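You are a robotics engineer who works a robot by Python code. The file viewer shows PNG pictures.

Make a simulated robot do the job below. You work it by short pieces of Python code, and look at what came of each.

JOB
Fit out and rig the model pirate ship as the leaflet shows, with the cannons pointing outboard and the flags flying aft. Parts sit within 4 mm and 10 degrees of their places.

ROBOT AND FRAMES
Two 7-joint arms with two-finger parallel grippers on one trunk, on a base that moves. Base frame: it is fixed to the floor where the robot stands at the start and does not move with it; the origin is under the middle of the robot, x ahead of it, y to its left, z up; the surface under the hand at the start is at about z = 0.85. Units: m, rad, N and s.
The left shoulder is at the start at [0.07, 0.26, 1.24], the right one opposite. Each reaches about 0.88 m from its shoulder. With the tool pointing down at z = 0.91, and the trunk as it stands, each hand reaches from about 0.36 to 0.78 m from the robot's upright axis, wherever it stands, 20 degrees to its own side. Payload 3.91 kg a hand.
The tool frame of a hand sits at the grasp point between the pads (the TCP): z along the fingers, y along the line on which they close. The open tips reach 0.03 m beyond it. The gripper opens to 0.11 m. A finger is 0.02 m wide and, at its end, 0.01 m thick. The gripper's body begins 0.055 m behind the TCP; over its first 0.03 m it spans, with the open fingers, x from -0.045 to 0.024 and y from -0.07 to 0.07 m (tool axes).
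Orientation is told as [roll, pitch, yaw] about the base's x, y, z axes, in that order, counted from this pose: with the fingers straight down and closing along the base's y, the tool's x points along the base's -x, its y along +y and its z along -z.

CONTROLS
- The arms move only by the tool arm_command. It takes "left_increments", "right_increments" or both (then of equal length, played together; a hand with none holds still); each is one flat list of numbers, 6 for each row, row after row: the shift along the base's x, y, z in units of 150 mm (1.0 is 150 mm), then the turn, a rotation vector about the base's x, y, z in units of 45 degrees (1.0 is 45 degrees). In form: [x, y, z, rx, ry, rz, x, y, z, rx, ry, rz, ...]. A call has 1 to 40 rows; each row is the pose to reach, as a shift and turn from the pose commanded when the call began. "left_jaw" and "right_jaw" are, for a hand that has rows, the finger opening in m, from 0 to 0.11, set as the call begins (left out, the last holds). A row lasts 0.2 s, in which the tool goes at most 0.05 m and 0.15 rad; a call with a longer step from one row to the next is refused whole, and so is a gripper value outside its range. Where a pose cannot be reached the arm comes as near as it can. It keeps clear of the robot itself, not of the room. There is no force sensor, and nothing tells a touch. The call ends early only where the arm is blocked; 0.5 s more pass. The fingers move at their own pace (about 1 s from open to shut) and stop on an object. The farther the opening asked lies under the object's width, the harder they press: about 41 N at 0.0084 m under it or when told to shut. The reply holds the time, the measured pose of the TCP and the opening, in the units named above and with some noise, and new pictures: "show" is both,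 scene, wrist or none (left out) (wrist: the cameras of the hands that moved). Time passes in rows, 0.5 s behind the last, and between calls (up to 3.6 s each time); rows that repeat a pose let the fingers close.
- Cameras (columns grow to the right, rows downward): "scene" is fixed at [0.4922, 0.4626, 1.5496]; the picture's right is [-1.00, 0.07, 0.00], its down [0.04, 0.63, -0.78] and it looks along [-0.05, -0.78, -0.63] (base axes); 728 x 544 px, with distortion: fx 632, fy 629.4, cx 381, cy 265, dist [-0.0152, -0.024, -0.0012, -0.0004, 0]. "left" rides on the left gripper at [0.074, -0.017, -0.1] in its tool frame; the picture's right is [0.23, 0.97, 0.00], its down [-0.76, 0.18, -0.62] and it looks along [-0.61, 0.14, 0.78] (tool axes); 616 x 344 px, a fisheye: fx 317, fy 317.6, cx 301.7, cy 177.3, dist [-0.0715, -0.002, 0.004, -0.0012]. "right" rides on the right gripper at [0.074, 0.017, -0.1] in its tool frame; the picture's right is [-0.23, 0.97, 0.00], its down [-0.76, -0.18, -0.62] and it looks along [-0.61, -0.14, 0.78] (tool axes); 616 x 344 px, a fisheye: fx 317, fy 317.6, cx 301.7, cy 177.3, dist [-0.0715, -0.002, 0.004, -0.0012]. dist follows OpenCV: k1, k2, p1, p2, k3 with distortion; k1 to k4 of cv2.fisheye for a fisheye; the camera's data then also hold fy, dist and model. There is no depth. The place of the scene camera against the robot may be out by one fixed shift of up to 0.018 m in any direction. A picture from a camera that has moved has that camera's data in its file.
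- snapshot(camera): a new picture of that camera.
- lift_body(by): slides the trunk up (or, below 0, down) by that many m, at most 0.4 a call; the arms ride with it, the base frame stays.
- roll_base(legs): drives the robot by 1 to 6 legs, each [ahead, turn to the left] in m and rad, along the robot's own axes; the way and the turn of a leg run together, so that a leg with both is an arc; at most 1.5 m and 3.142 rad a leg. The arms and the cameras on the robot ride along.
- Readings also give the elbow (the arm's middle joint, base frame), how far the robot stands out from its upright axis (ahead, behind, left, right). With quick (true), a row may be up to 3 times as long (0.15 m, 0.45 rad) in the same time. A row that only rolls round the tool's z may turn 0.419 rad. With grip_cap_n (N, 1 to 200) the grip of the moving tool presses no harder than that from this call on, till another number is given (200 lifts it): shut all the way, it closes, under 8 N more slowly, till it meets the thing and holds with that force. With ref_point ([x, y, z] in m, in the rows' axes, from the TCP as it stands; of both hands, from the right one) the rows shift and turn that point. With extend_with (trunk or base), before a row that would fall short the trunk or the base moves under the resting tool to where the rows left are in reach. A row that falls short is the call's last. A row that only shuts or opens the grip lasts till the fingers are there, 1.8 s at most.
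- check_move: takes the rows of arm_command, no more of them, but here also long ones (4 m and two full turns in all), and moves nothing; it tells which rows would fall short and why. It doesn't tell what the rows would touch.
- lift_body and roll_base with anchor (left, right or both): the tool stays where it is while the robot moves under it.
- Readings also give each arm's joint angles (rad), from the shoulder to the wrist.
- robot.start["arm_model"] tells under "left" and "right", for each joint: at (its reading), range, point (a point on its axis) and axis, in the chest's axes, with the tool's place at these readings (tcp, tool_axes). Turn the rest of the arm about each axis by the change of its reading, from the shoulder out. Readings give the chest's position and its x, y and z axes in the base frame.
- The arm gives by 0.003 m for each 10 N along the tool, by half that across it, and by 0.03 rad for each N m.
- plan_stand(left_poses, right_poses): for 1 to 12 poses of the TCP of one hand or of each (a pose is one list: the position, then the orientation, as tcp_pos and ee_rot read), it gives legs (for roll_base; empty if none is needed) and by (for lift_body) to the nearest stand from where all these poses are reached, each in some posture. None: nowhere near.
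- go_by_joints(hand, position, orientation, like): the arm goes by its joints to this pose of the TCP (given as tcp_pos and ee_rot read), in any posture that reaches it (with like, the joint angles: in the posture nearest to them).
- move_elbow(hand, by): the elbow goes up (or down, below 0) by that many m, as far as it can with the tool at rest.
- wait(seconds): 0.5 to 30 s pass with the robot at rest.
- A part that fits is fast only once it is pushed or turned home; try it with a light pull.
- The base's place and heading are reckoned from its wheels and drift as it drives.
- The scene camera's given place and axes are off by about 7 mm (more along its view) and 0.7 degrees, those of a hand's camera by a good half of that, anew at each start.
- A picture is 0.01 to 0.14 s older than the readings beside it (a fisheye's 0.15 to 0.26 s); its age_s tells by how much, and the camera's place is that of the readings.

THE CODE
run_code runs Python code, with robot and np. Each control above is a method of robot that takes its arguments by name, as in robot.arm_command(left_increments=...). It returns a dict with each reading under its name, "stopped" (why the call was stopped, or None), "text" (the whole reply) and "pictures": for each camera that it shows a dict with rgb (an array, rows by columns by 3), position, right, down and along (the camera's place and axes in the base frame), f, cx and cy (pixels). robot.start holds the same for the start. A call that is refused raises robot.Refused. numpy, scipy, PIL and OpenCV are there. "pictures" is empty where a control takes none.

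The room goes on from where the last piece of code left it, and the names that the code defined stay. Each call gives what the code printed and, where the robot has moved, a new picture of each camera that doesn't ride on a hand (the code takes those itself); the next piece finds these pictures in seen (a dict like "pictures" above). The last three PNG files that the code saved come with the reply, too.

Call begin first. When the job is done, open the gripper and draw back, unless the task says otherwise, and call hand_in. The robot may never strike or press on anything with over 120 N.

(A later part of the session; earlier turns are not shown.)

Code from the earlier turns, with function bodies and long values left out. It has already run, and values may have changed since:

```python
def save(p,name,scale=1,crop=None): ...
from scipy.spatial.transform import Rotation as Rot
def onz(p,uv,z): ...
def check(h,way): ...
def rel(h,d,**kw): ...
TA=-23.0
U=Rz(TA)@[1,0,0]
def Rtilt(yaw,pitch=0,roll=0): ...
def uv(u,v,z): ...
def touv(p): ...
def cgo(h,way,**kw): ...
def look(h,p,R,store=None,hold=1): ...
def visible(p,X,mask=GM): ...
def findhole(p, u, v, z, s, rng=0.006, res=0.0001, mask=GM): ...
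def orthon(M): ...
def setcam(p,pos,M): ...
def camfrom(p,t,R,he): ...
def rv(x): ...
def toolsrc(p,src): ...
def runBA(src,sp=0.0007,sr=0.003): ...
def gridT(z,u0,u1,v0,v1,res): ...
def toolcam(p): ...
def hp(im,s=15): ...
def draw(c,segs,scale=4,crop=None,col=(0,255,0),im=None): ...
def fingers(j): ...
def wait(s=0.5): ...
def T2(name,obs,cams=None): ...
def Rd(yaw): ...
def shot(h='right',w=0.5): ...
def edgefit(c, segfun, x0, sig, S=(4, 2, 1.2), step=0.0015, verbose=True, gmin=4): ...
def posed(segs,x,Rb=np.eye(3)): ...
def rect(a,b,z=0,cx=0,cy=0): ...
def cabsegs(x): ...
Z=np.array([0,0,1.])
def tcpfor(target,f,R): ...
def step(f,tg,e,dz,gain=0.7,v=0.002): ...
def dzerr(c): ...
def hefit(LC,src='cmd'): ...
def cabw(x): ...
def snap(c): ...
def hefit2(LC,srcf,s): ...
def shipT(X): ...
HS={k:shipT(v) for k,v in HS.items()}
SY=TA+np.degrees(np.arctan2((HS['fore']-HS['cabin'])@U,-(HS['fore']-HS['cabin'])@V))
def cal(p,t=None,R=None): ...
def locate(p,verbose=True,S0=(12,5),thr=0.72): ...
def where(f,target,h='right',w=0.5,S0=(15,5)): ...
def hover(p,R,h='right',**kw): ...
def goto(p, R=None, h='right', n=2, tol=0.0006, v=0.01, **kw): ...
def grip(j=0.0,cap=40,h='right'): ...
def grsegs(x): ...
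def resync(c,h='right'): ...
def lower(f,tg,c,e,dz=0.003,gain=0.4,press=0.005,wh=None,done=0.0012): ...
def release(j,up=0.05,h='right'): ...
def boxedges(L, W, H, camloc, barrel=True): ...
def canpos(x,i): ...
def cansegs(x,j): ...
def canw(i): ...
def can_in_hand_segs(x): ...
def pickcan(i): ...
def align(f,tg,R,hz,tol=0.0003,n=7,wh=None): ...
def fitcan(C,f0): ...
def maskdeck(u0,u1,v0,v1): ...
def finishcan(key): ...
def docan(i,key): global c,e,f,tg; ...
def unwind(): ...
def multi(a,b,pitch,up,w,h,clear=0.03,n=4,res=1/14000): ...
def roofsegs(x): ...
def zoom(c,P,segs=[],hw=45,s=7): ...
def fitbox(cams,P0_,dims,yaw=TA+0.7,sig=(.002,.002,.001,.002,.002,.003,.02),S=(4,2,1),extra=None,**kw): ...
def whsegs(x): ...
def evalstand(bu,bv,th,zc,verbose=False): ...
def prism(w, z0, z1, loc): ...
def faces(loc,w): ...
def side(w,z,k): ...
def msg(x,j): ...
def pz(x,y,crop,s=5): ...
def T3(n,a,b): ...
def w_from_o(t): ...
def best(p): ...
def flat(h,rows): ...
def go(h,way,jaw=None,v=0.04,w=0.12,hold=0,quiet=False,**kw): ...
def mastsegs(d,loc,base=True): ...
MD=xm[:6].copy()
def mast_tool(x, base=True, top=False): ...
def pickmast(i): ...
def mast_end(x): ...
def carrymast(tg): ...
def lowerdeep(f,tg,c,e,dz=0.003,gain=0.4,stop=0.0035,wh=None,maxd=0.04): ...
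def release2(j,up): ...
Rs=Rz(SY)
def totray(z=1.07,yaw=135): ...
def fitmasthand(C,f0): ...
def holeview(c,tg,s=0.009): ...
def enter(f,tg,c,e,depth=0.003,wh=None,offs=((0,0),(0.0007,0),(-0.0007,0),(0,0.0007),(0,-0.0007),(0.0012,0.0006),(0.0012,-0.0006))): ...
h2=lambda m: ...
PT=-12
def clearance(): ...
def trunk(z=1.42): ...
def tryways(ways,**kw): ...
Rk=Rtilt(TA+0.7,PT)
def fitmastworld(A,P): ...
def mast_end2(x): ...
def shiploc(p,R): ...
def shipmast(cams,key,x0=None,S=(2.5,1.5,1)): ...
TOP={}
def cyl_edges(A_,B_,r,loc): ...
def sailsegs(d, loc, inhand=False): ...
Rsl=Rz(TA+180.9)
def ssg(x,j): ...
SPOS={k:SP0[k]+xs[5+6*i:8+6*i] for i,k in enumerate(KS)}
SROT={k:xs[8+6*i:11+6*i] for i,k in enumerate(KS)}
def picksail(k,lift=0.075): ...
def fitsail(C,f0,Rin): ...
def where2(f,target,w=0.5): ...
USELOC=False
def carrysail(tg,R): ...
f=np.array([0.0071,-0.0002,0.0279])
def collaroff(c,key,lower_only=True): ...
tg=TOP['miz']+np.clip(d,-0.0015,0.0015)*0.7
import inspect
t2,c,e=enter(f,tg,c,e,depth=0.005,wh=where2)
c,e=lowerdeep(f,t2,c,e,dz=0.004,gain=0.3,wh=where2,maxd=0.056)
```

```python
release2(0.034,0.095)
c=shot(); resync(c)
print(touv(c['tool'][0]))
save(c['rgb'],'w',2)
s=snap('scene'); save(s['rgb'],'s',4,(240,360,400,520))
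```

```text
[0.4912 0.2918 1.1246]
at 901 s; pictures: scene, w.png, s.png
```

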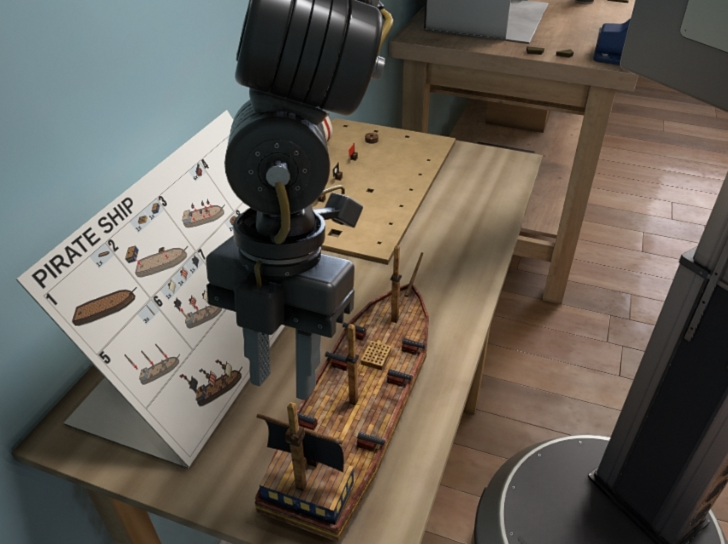

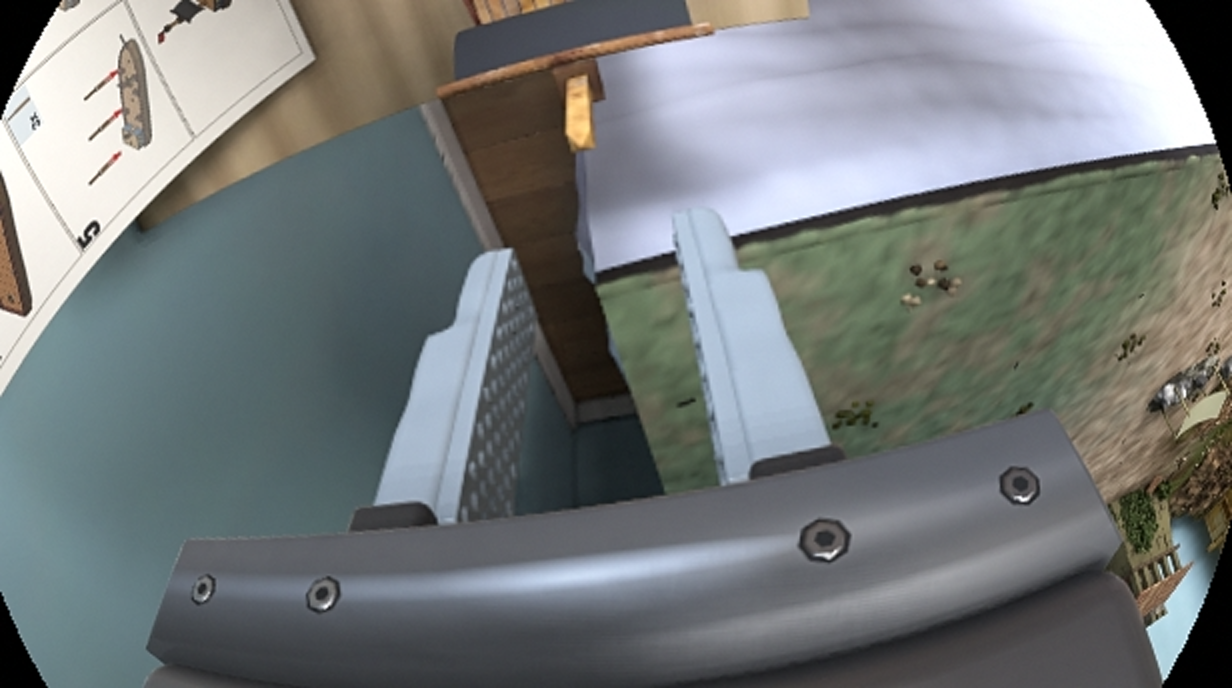

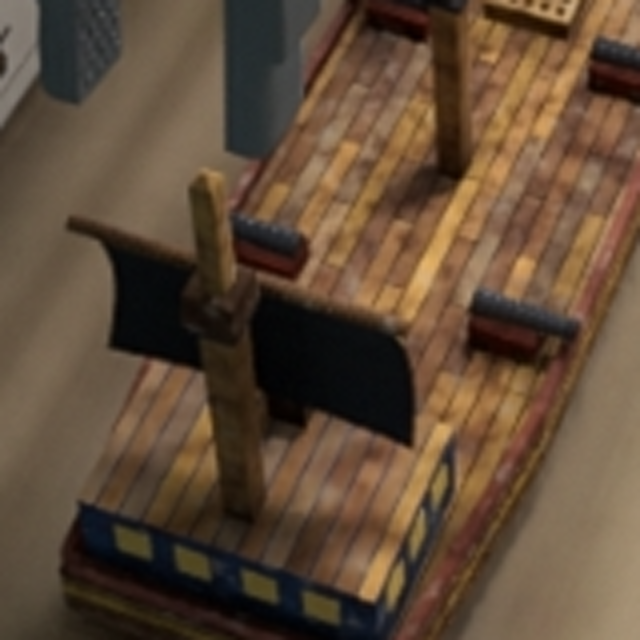

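```python
print(SPOS.keys() if hasattr(SPOS,'keys') else [touv(p) for p in SPOS], SROT)
def tosails(v):
    cgo('right',[(uv(.50,.1,1.125),Rd(90)),(uv(.55,-.13,1.115),Rd(90))],quiet=True)
    trunk(1.42)
    tryways([[(uv(.62,-.28,z),Rd(67)),(uv(.70,v,z),Rtilt(20,-6)),(uv(.75,v,1.0),Rk)] for z in(1.05,1.03,1.0)])
    c=shot(); resync(c); return c
c=tosails(-0.479)
save(c['rgb'],'w',2)
```

```text
dict_keys(['cream', 'black', 'striped']) {'cream': array([-0.0276, -0.063 , -0.0056]), 'black': array([-0.0415, -0.0553, -0.0172]), 'striped': array([-0.0264, -0.0619, -0.0045])}
q [1.916, 1.993, -2.292, 1.628, -0.99, -0.272, 2.115]
at 909 s; pictures: scene, w.png
```

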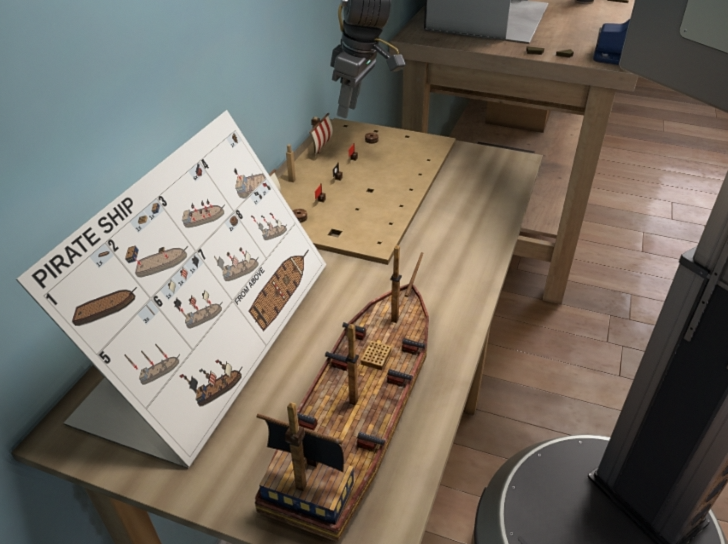

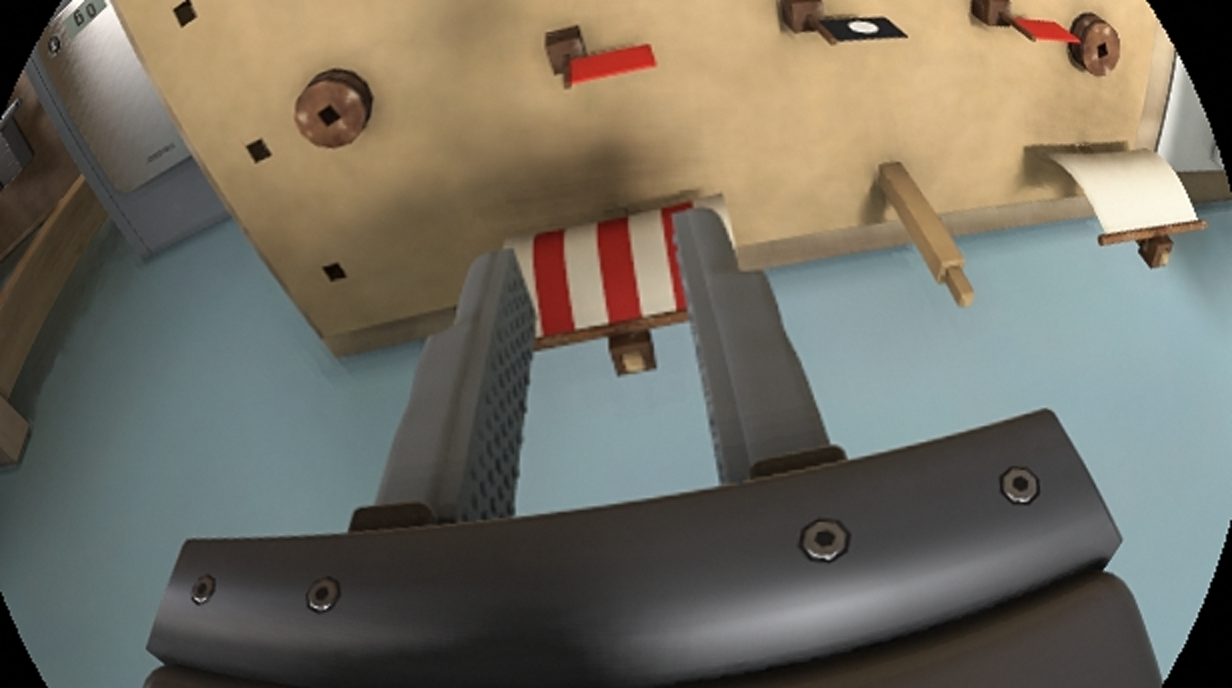

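```python
B,C,f0,Rin=picksail('striped')
print(B['jaw'],C['jaw'])
f1,R2,sg=fitsail(C,f0,Rin)
top=f1-R2@[0,0,-0.014]
print('top',top*1000,'f1',f1*1000, np.degrees(Rot.from_matrix(R2@Rin.T).as_rotvec()))
print('axis in tool',R2[:,2],Rin[:,2])
save(B['rgb'],'b',2); save(C['rgb'],'c',2)
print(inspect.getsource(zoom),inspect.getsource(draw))
```

```text
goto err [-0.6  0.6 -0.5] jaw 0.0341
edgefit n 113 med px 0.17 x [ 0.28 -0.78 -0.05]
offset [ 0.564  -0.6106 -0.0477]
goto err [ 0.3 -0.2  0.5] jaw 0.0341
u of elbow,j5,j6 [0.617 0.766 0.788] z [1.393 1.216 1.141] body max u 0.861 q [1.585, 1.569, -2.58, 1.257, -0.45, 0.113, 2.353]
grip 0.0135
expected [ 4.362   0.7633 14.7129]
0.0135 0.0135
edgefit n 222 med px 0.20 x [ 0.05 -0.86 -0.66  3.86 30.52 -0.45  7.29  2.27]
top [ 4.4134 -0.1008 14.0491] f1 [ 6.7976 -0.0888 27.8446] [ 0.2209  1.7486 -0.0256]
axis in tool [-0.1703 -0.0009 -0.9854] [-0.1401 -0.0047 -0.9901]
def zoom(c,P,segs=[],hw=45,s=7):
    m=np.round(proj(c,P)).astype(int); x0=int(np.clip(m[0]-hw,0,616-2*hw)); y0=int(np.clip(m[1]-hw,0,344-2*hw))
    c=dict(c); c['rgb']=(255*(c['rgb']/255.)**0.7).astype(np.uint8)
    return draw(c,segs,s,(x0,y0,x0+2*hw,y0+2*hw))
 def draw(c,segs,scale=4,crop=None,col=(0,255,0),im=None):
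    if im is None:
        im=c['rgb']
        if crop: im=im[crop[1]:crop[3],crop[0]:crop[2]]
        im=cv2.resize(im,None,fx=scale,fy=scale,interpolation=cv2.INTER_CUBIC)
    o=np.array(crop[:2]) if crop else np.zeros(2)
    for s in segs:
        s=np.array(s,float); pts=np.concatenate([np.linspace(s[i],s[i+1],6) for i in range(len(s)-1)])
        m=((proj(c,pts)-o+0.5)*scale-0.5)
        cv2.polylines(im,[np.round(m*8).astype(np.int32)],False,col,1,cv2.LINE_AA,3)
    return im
at 921 s; pictures: scene, b.png, c.png
```

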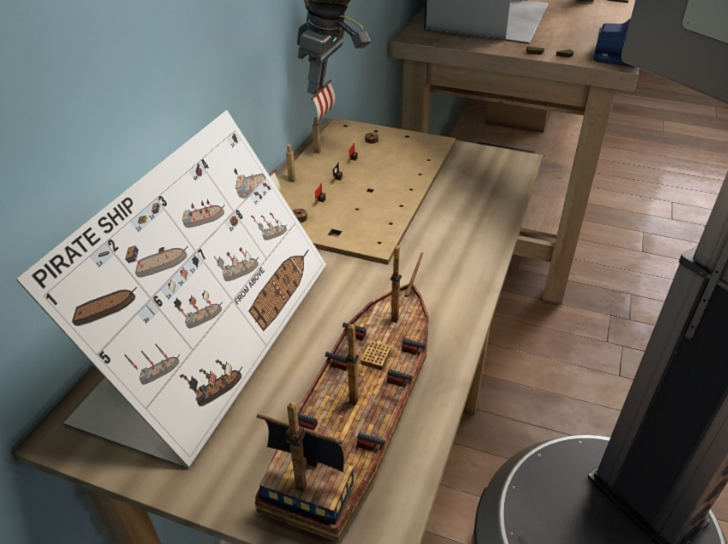

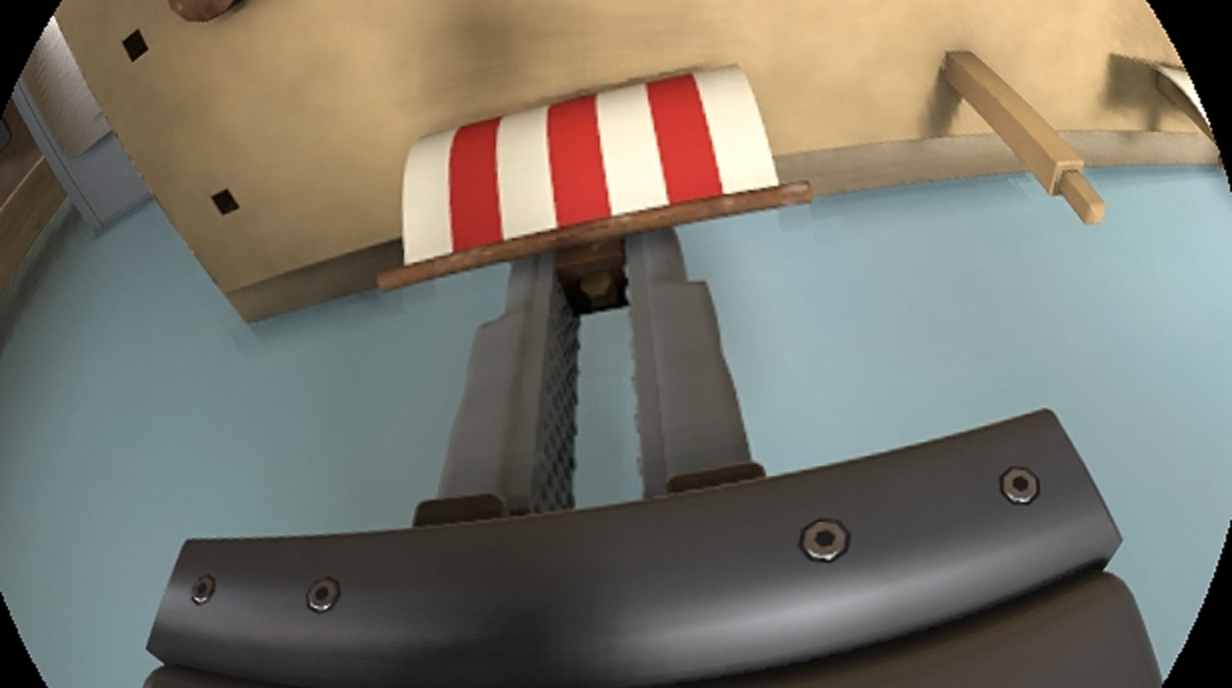

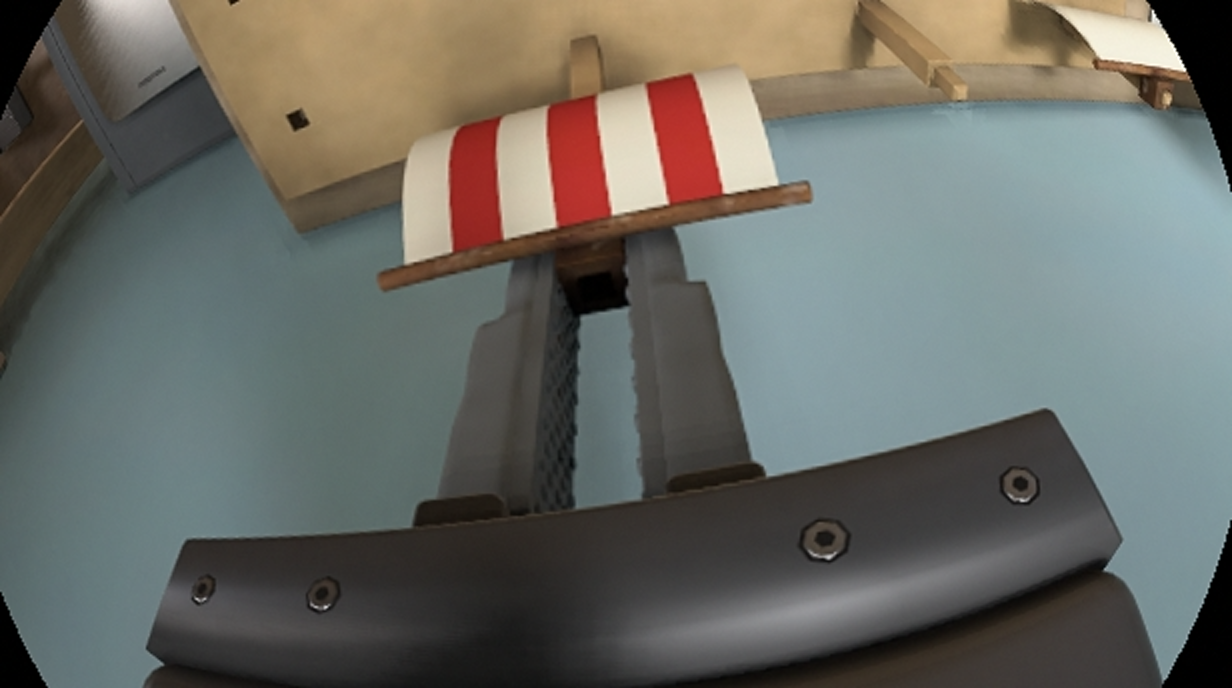

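```python
f=top+0.014*np.array([np.sin(np.radians(8.5)),0,np.cos(np.radians(8.5))]); print(f)
tg=TOP['main'].copy(); R=Rtilt(SY+90,-8.5)
carrysail(tg,R)
c,e=where2(f,tg)
o,sg=collaroff(c,'main'); print(touv(o)*1000)
save(draw(c,sg,2),'w')
```

```text
[ 0.0065 -0.0001  0.0279]
q [1.719, 0.37, -2.11, 1.761, -0.956, -0.051, 2.3]
vs cmd [ 0.2 -0.  -0.1] feat-target [-1.38  1.86 35.32]
edgefit n 176 med px 0.22 x [-1.52 -2.72]
[-1.515  -2.7245 -0.    ]
at 931 s; pictures: scene, w.png
```

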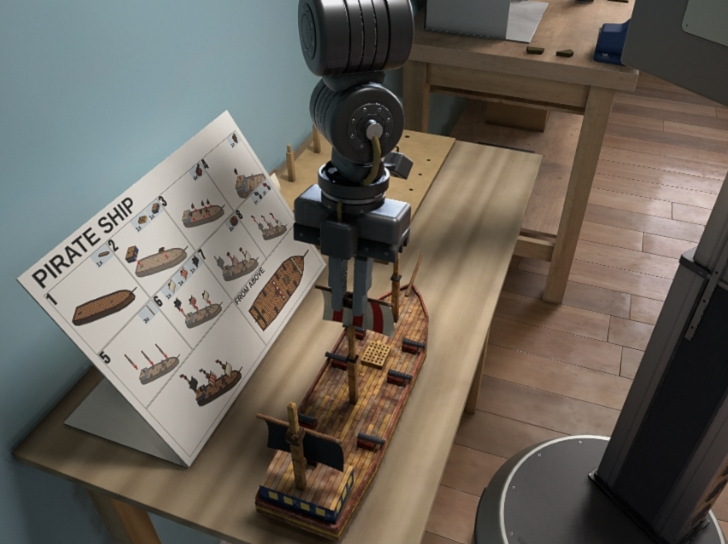

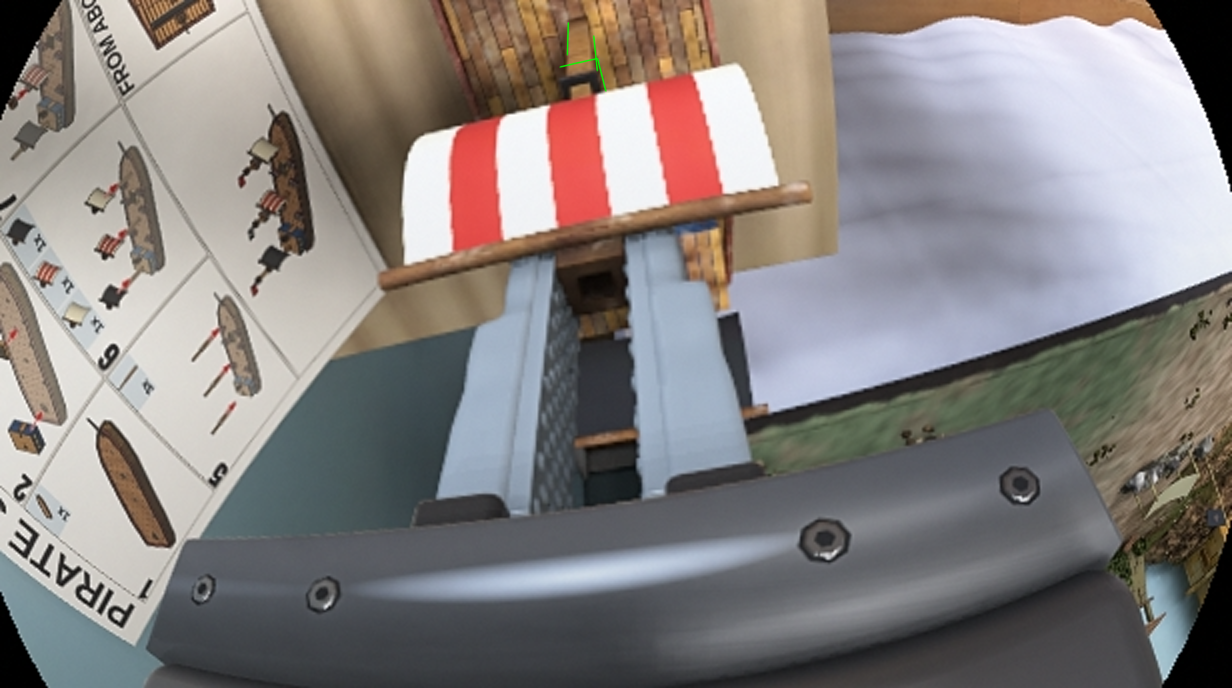

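```python
print(MD,USELOC)
p=shot(); cl=locate(p)
if cl is not None: print(touv(cl['tool'][0]-p['tool'][0])*1000)
def mastmodel(c,key):
    P=HS[key]; d=MD.copy(); d[3]-=0.009; d[4]-=0.009; loc=Rs.T@(c['position']-P); lean=(TOP[key]-P)[:2]/d[4]
    s=prism(d[0],0.0,d[3]-d[5],loc)+rect(d[1],d[1],d[3]) if False else prism(d[0],0.0,d[3]-d[5],loc)+[side(d[1],d[3]-d[5],k) for k in range(4)]+[side(d[1],d[3],k) for k in range(4)]
    X=np.array(s)@Rs.T; X[...,:2]+=X[...,2:]*lean
    return X+P
Pc=HS['main']+Z*0.085
ims=[zoom(p,Pc,mastmodel(p,'main'),hw=35,s=9)]
if cl is not None: ims.append(zoom(cl,Pc,mastmodel(cl,'main'),hw=35,s=9))
save(np.hstack(ims),'z')
```

```text
[0.0089 0.0128 0.0063 0.0945 0.1463 0.003 ] False
loc n 37 px 0.04 vs read [-0.3 -1.3 -0.3] vs cmd [ 0.  -1.4 -0.4] rot [ 0.01  0.03 -0.01][-0.2595 -1.2781 -0.2744]
at 931 s; pictures: scene, z.png
```

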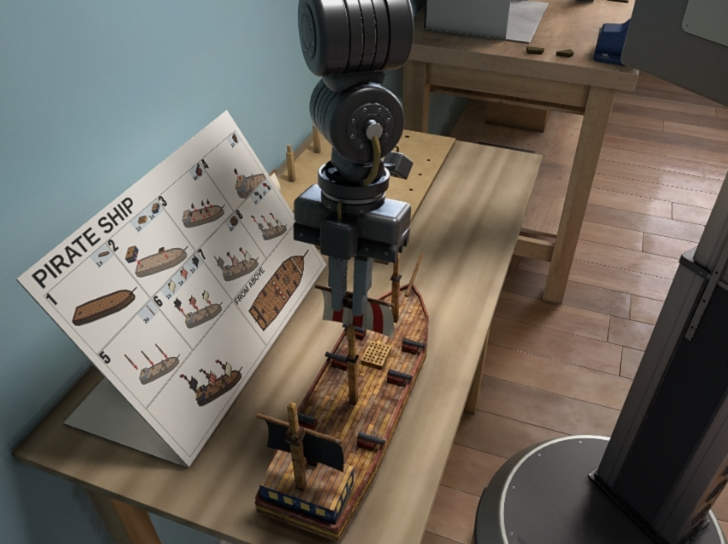

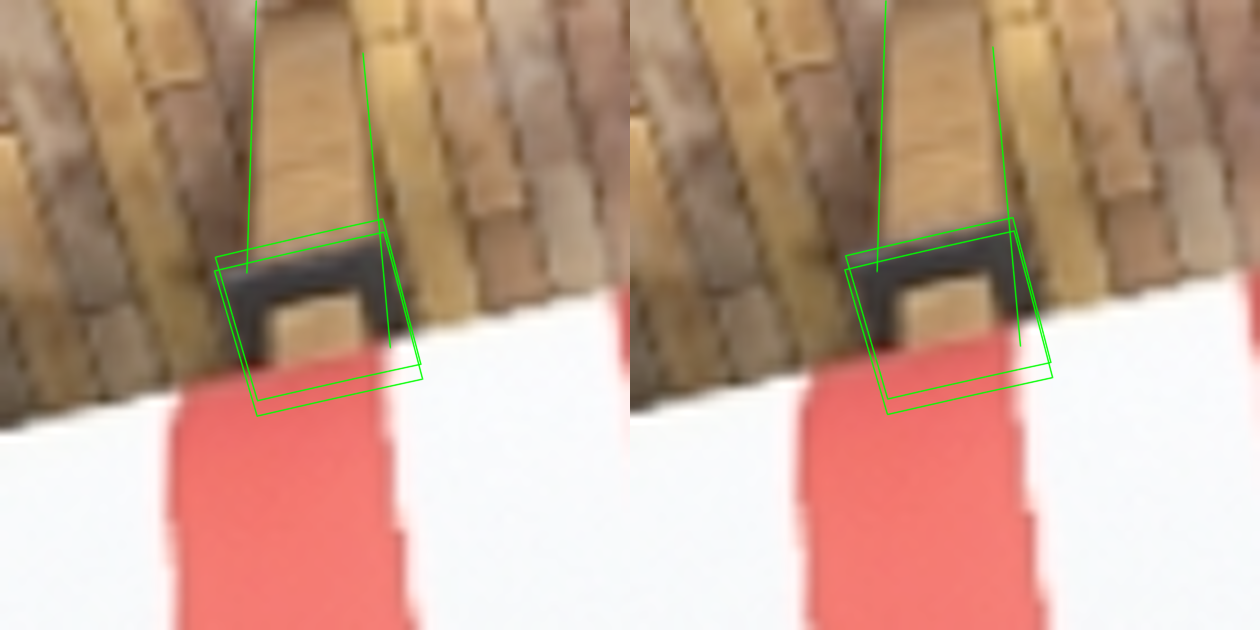

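```python
USELOC=True
c,e=align(f,tg,R,0.012,tol=0.0005,n=3,wh=where2)
c,e=align(f,tg,R,0.002,tol=0.0005,n=4,wh=where2)
save(c['rgb'],'w',2)
```

```text
(loc-read [-0.3 -1.3 -0.3]) vs cmd [-0.  -1.3 -0.4] feat-target [-1.65  0.57 34.99]
(loc-read [-0.9 -0.6  0.6]) vs cmd [ 0.4 -0.3 -0.4] feat-target [ 0.28 -0.28 13.91]
(loc-read [-0.7 -0.5 -0.3]) vs cmd [ 0.2 -0.1  0.2] feat-target [ 0.31 -0.16 12.8 ]
(loc-read [-0.6 -0.6 -0.3]) vs cmd [ 0.1 -0.   0. ] feat-target [ 0.37 -0.21 12.84]
(loc-read [-0.1 -0.8 -0.4]) vs cmd [ 0.2 -0.9 -0.7] feat-target [ 0.24 -0.94  2.41]
(loc-read [-0.3 -0.4  0.2]) vs cmd [-0.2  0.6  0.1] feat-target [-0.12  0.31  2.26]
at 938 s; pictures: scene, w.png
```

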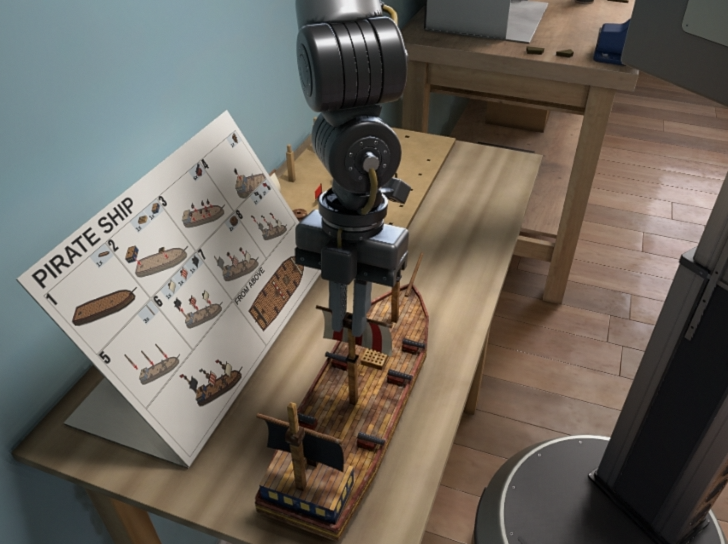

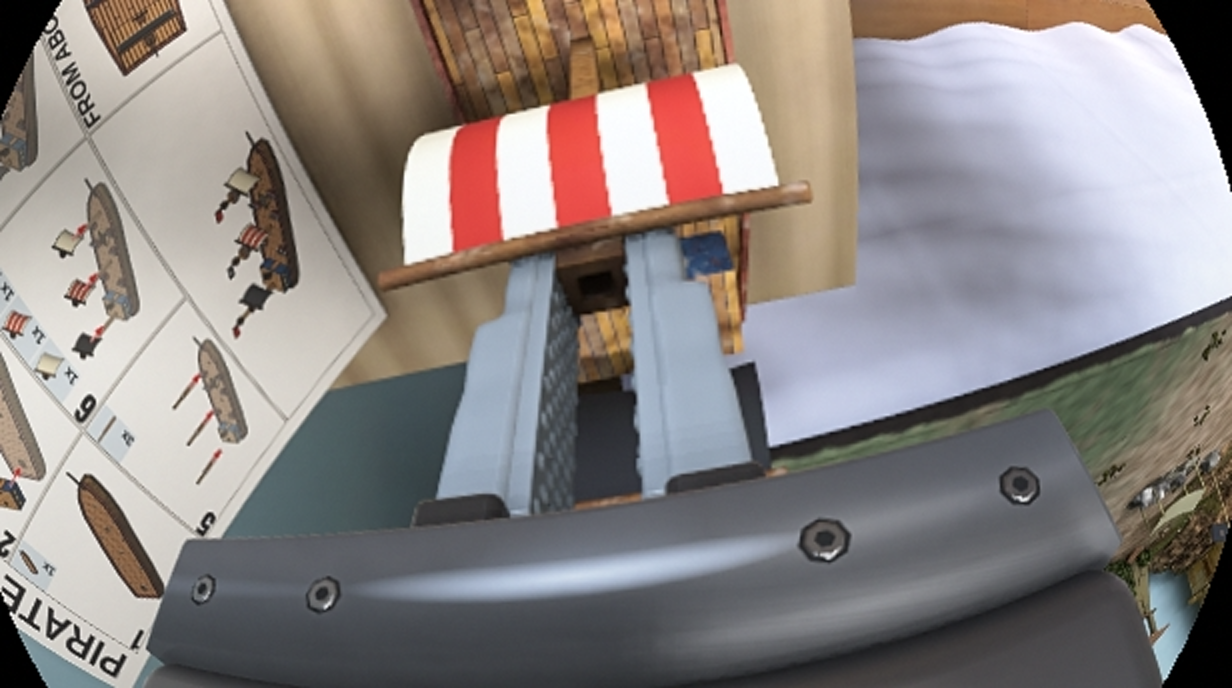

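```python
t2,c,e=enter(f,tg,c,e,depth=0.007,wh=where2)
for k in range(4):
    rel('right',-0.3*np.array([e[0],e[1],0])-Z*0.0035,v=0.002,hold=1,quiet=True)
    c,e=where2(f,t2)
    if dzerr(c)>0.0025: break
save(c['rgb'],'w',2)
```

```text
(loc-read [-0.3 -0.7 -0.3]) vs cmd [-0.1  0.1  0.6] feat-target [-0.15  0.31  1.06]
(loc-read [-0.3 -0.4  0.1]) vs cmd [-0.2  0.7  0.2] feat-target [-0.12  0.73 -1.13]
(loc-read [-0.5 -1.   0.5]) vs cmd [-0.   0.3  1. ] feat-target [ 0.06 -0.06 -2.18]
(loc-read [-0.1 -0.5 -0.6]) vs cmd [0.2 0.2 0.5] feat-target [ 0.25 -0.05 -4.48]
(loc-read [-0.6 -0.8  0.8]) vs cmd [-0.6  0.4  0.8] feat-target [-0.65  0.11 -5.98]
(loc-read [-0.5 -0.2 -0.1]) vs cmd [-1.1  0.6  0.4] feat-target [-0.77  0.22 -8.14]
entered with offset (0, 0)
(loc-read [-0.7 -0.7 -0. ]) vs cmd [0.  0.3 0.4] feat-target [  0.52  -0.06 -11.6 ]
(loc-read [-0.1 -0.5  0.6]) vs cmd [-0.3 -0.3  0.7] feat-target [  0.05  -0.75 -14.89]
(loc-read [-0.  -1.   0.4]) vs cmd [-0.3 -0.1  0.4] feat-target [ -0.01  -0.25 -18.65]
(loc-read [-0.7 -0.7 -0.8]) vs cmd [-0.3  0.4 -0.2] feat-target [ -0.01   0.32 -22.75]
at 949 s; pictures: scene, w.png
```

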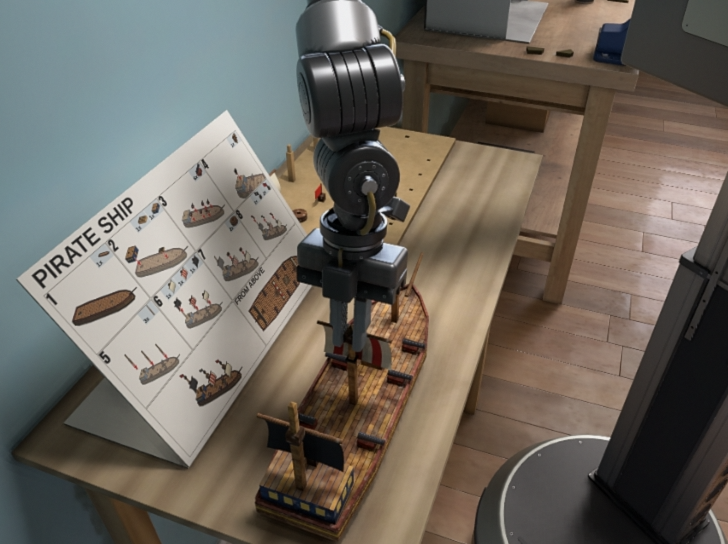

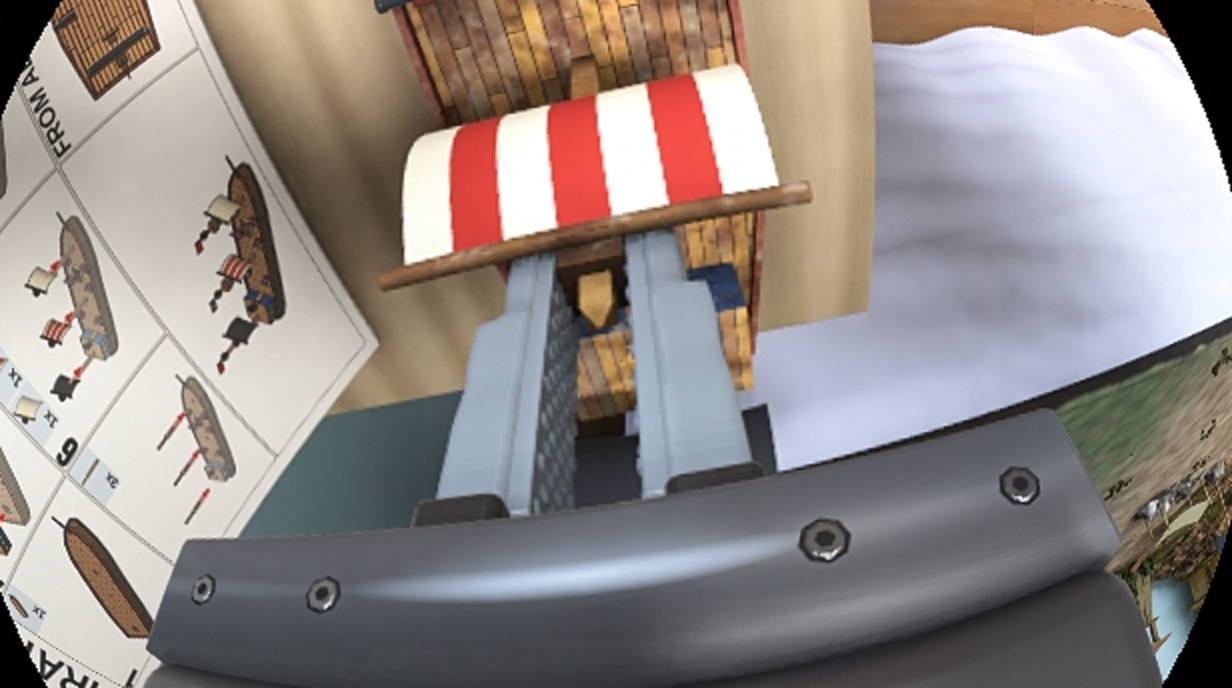

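```python
c,e=lowerdeep(f,t2,c,e,dz=0.0035,gain=0.3,wh=where2,maxd=0.058,stop=0.0028)
save(c['rgb'],'w',2)
```

```text
(loc-read [-0.2 -0.2 -0.4]) vs cmd [ 0.1 -0.3  0.8] feat-target [  0.37  -0.46 -25.25]
(loc-read [-0.5 -0.3  0.1]) vs cmd [-0.7  0.4  0.9] feat-target [ -0.45   0.38 -28.64]
(loc-read [-0.1 -0.9  0.1]) vs cmd [-0.4  0.4  0.5] feat-target [ -0.03   0.2  -32.59]
(loc-read [-0.3 -0.2 -0.1]) vs cmd [-0.9 -0.7  0.6] feat-target [ -0.51  -0.95 -35.93]
(loc-read [-0.4 -0.7  0.3]) vs cmd [-0.9 -0.7  0.3] feat-target [ -0.41  -0.58 -39.71]
(loc-read [-0.5  0.1  0.3]) vs cmd [-0.   0.1  0.4] feat-target [  0.62   0.28 -43.16]
(loc-read [-0.5 -0.5 -0.1]) vs cmd [0.3 0.6 0.5] feat-target [  0.72   0.7  -46.57]
(loc-read [-0.1 -0.1  0.4]) vs cmd [0.8 0.1 0.7] feat-target [  1.05  -0.01 -49.89]
(loc-read [-0.6 -0.4  0. ]) vs cmd [ 0.1 -0.1  0.8] feat-target [  0.05  -0.15 -53.24]
(loc-read [-0.8 -0.2 -0.1]) vs cmd [-0.1  0.3  4. ] feat-target [ -0.08   0.32 -53.56]
(loc-read [-0.   0.1 -0. ]) vs cmd [-0.  -0.3  5.9] feat-target [ -0.05  -0.38 -53.63]
(loc-read [-0.3 -0.9  0.1]) vs cmd [-0.  -0.4  0.9] feat-target [ -0.12  -0.45 -53.53]
STOPPED AT -53.53
at 963 s; pictures: scene, w.png
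```

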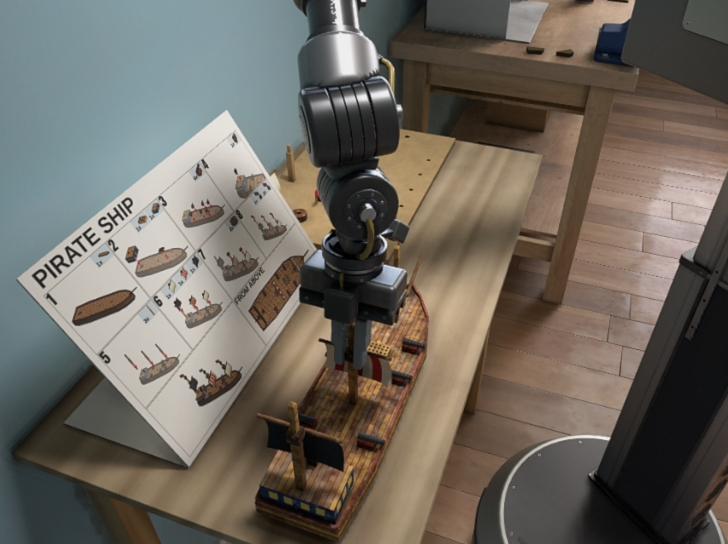

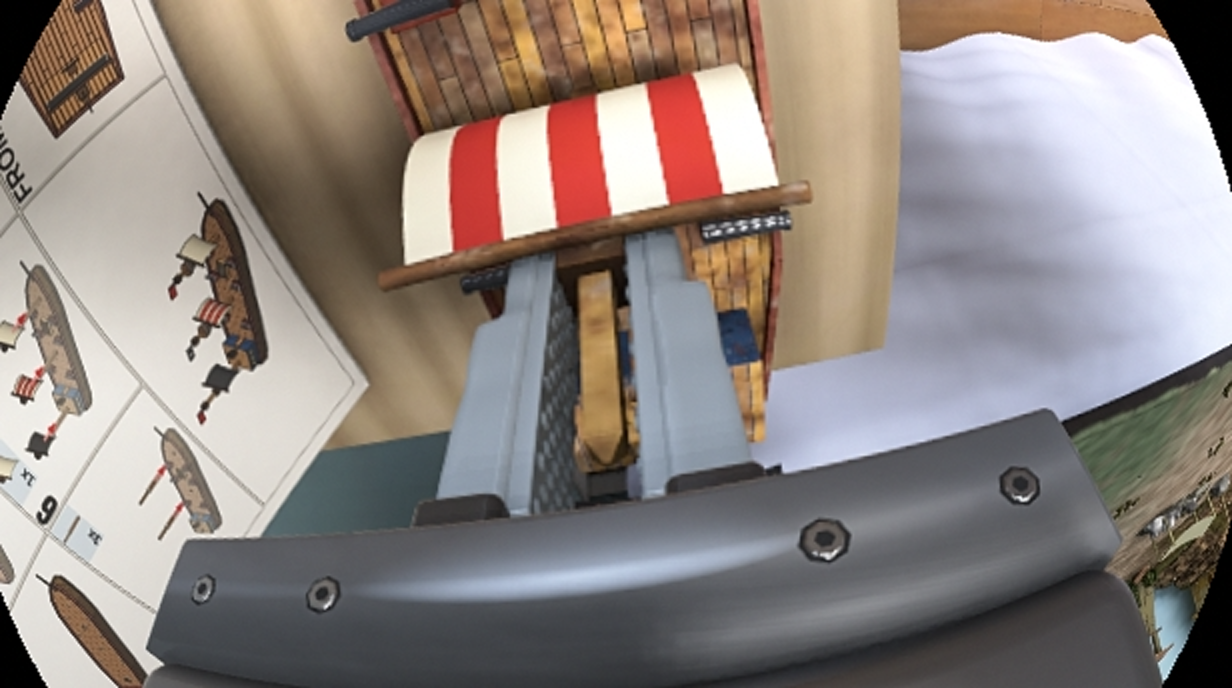

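```python
release2(0.034,0.125)
c=shot(); resync(c); print(touv(c['tool'][0]))
w1=c['rgb']
s=snap('scene'); save(s['rgb'],'s',3,(230,260,450,520))
c=tosails(-0.32)
save(w1,'w1',2);save(c['rgb'],'w',2)
```

```text
[0.4904 0.1409 1.1234]
q [1.623, 1.543, -2.278, 1.787, -0.836, -0.321, 2.684]
at 977 s; pictures: scene, s.png, w1.png, w.png
```

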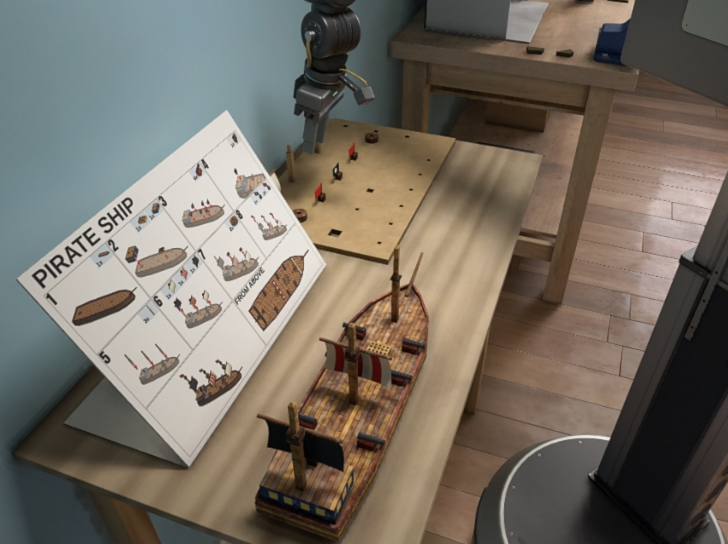

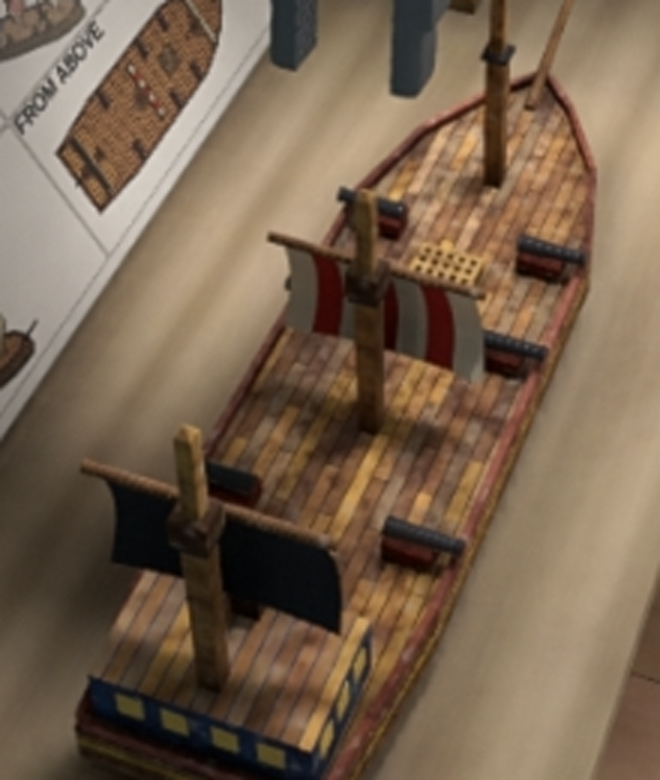

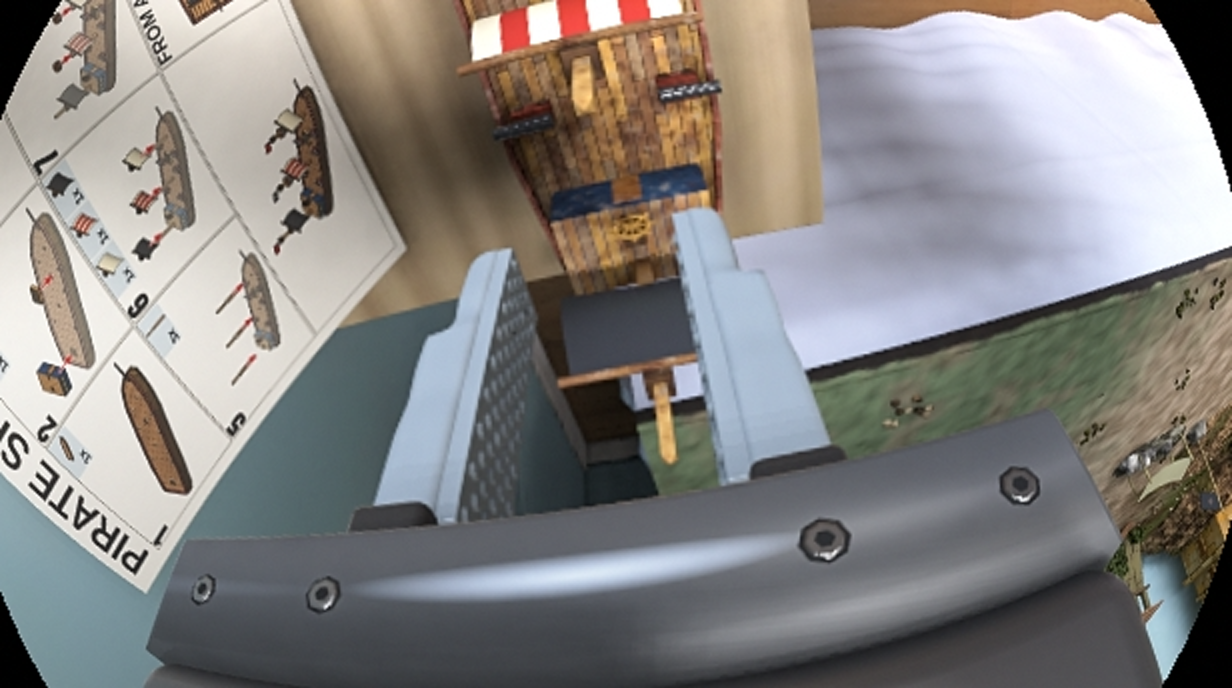

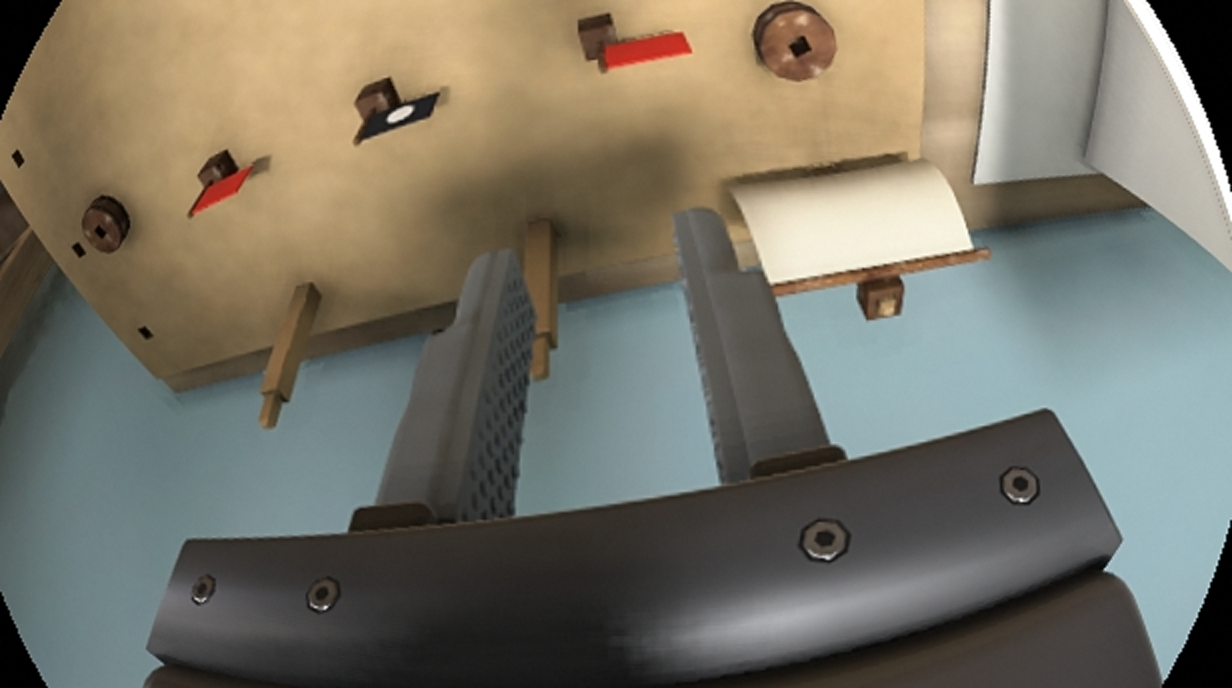

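```python
print([ (j['range']) for j in (robot.start['arm_model']['right']['joints'] if 'joints' in robot.start['arm_model']['right'] else [])])
s=snap('scene')
print('base corner',touv(onz(c,(976/2,183/2),0.851)), touv(onz(c,(990/2,5/2),0.851)))
edge=[[uv(0.655,-0.142,0.85),uv(0.80,-0.142,1.126)]]
save(draw(c,edge+[[uv(0.655,-0.152,0.85),uv(0.80,-0.152,1.126)]],2),'w')
save(draw(s,edge,3,(180,0,420,300)),'s')
k='cream';P=SPOS[k].copy(); Rp=rv(SROT[k])@Rsl
Rc=Rtilt(TA+0.9+np.degrees(SROT[k][2]),PT); T=P+Rp@[-0.0052,0,-0.0067]-Rc@[0,0,0.0215]
print(touv(T))
print(check('right',[(T+Z*0.05-U*0.02,Rc),(T,Rc),(T+Z*0.075-U*0.01,Rc)]))
```

```text
[]
base corner [ 0.8496 -0.135   0.851 ] [ 0.7473 -0.1381  0.851 ]
[ 0.8237 -0.2297  0.9554]
every row is in reach
at 977 s; pictures: scene, w.png, s.png
```

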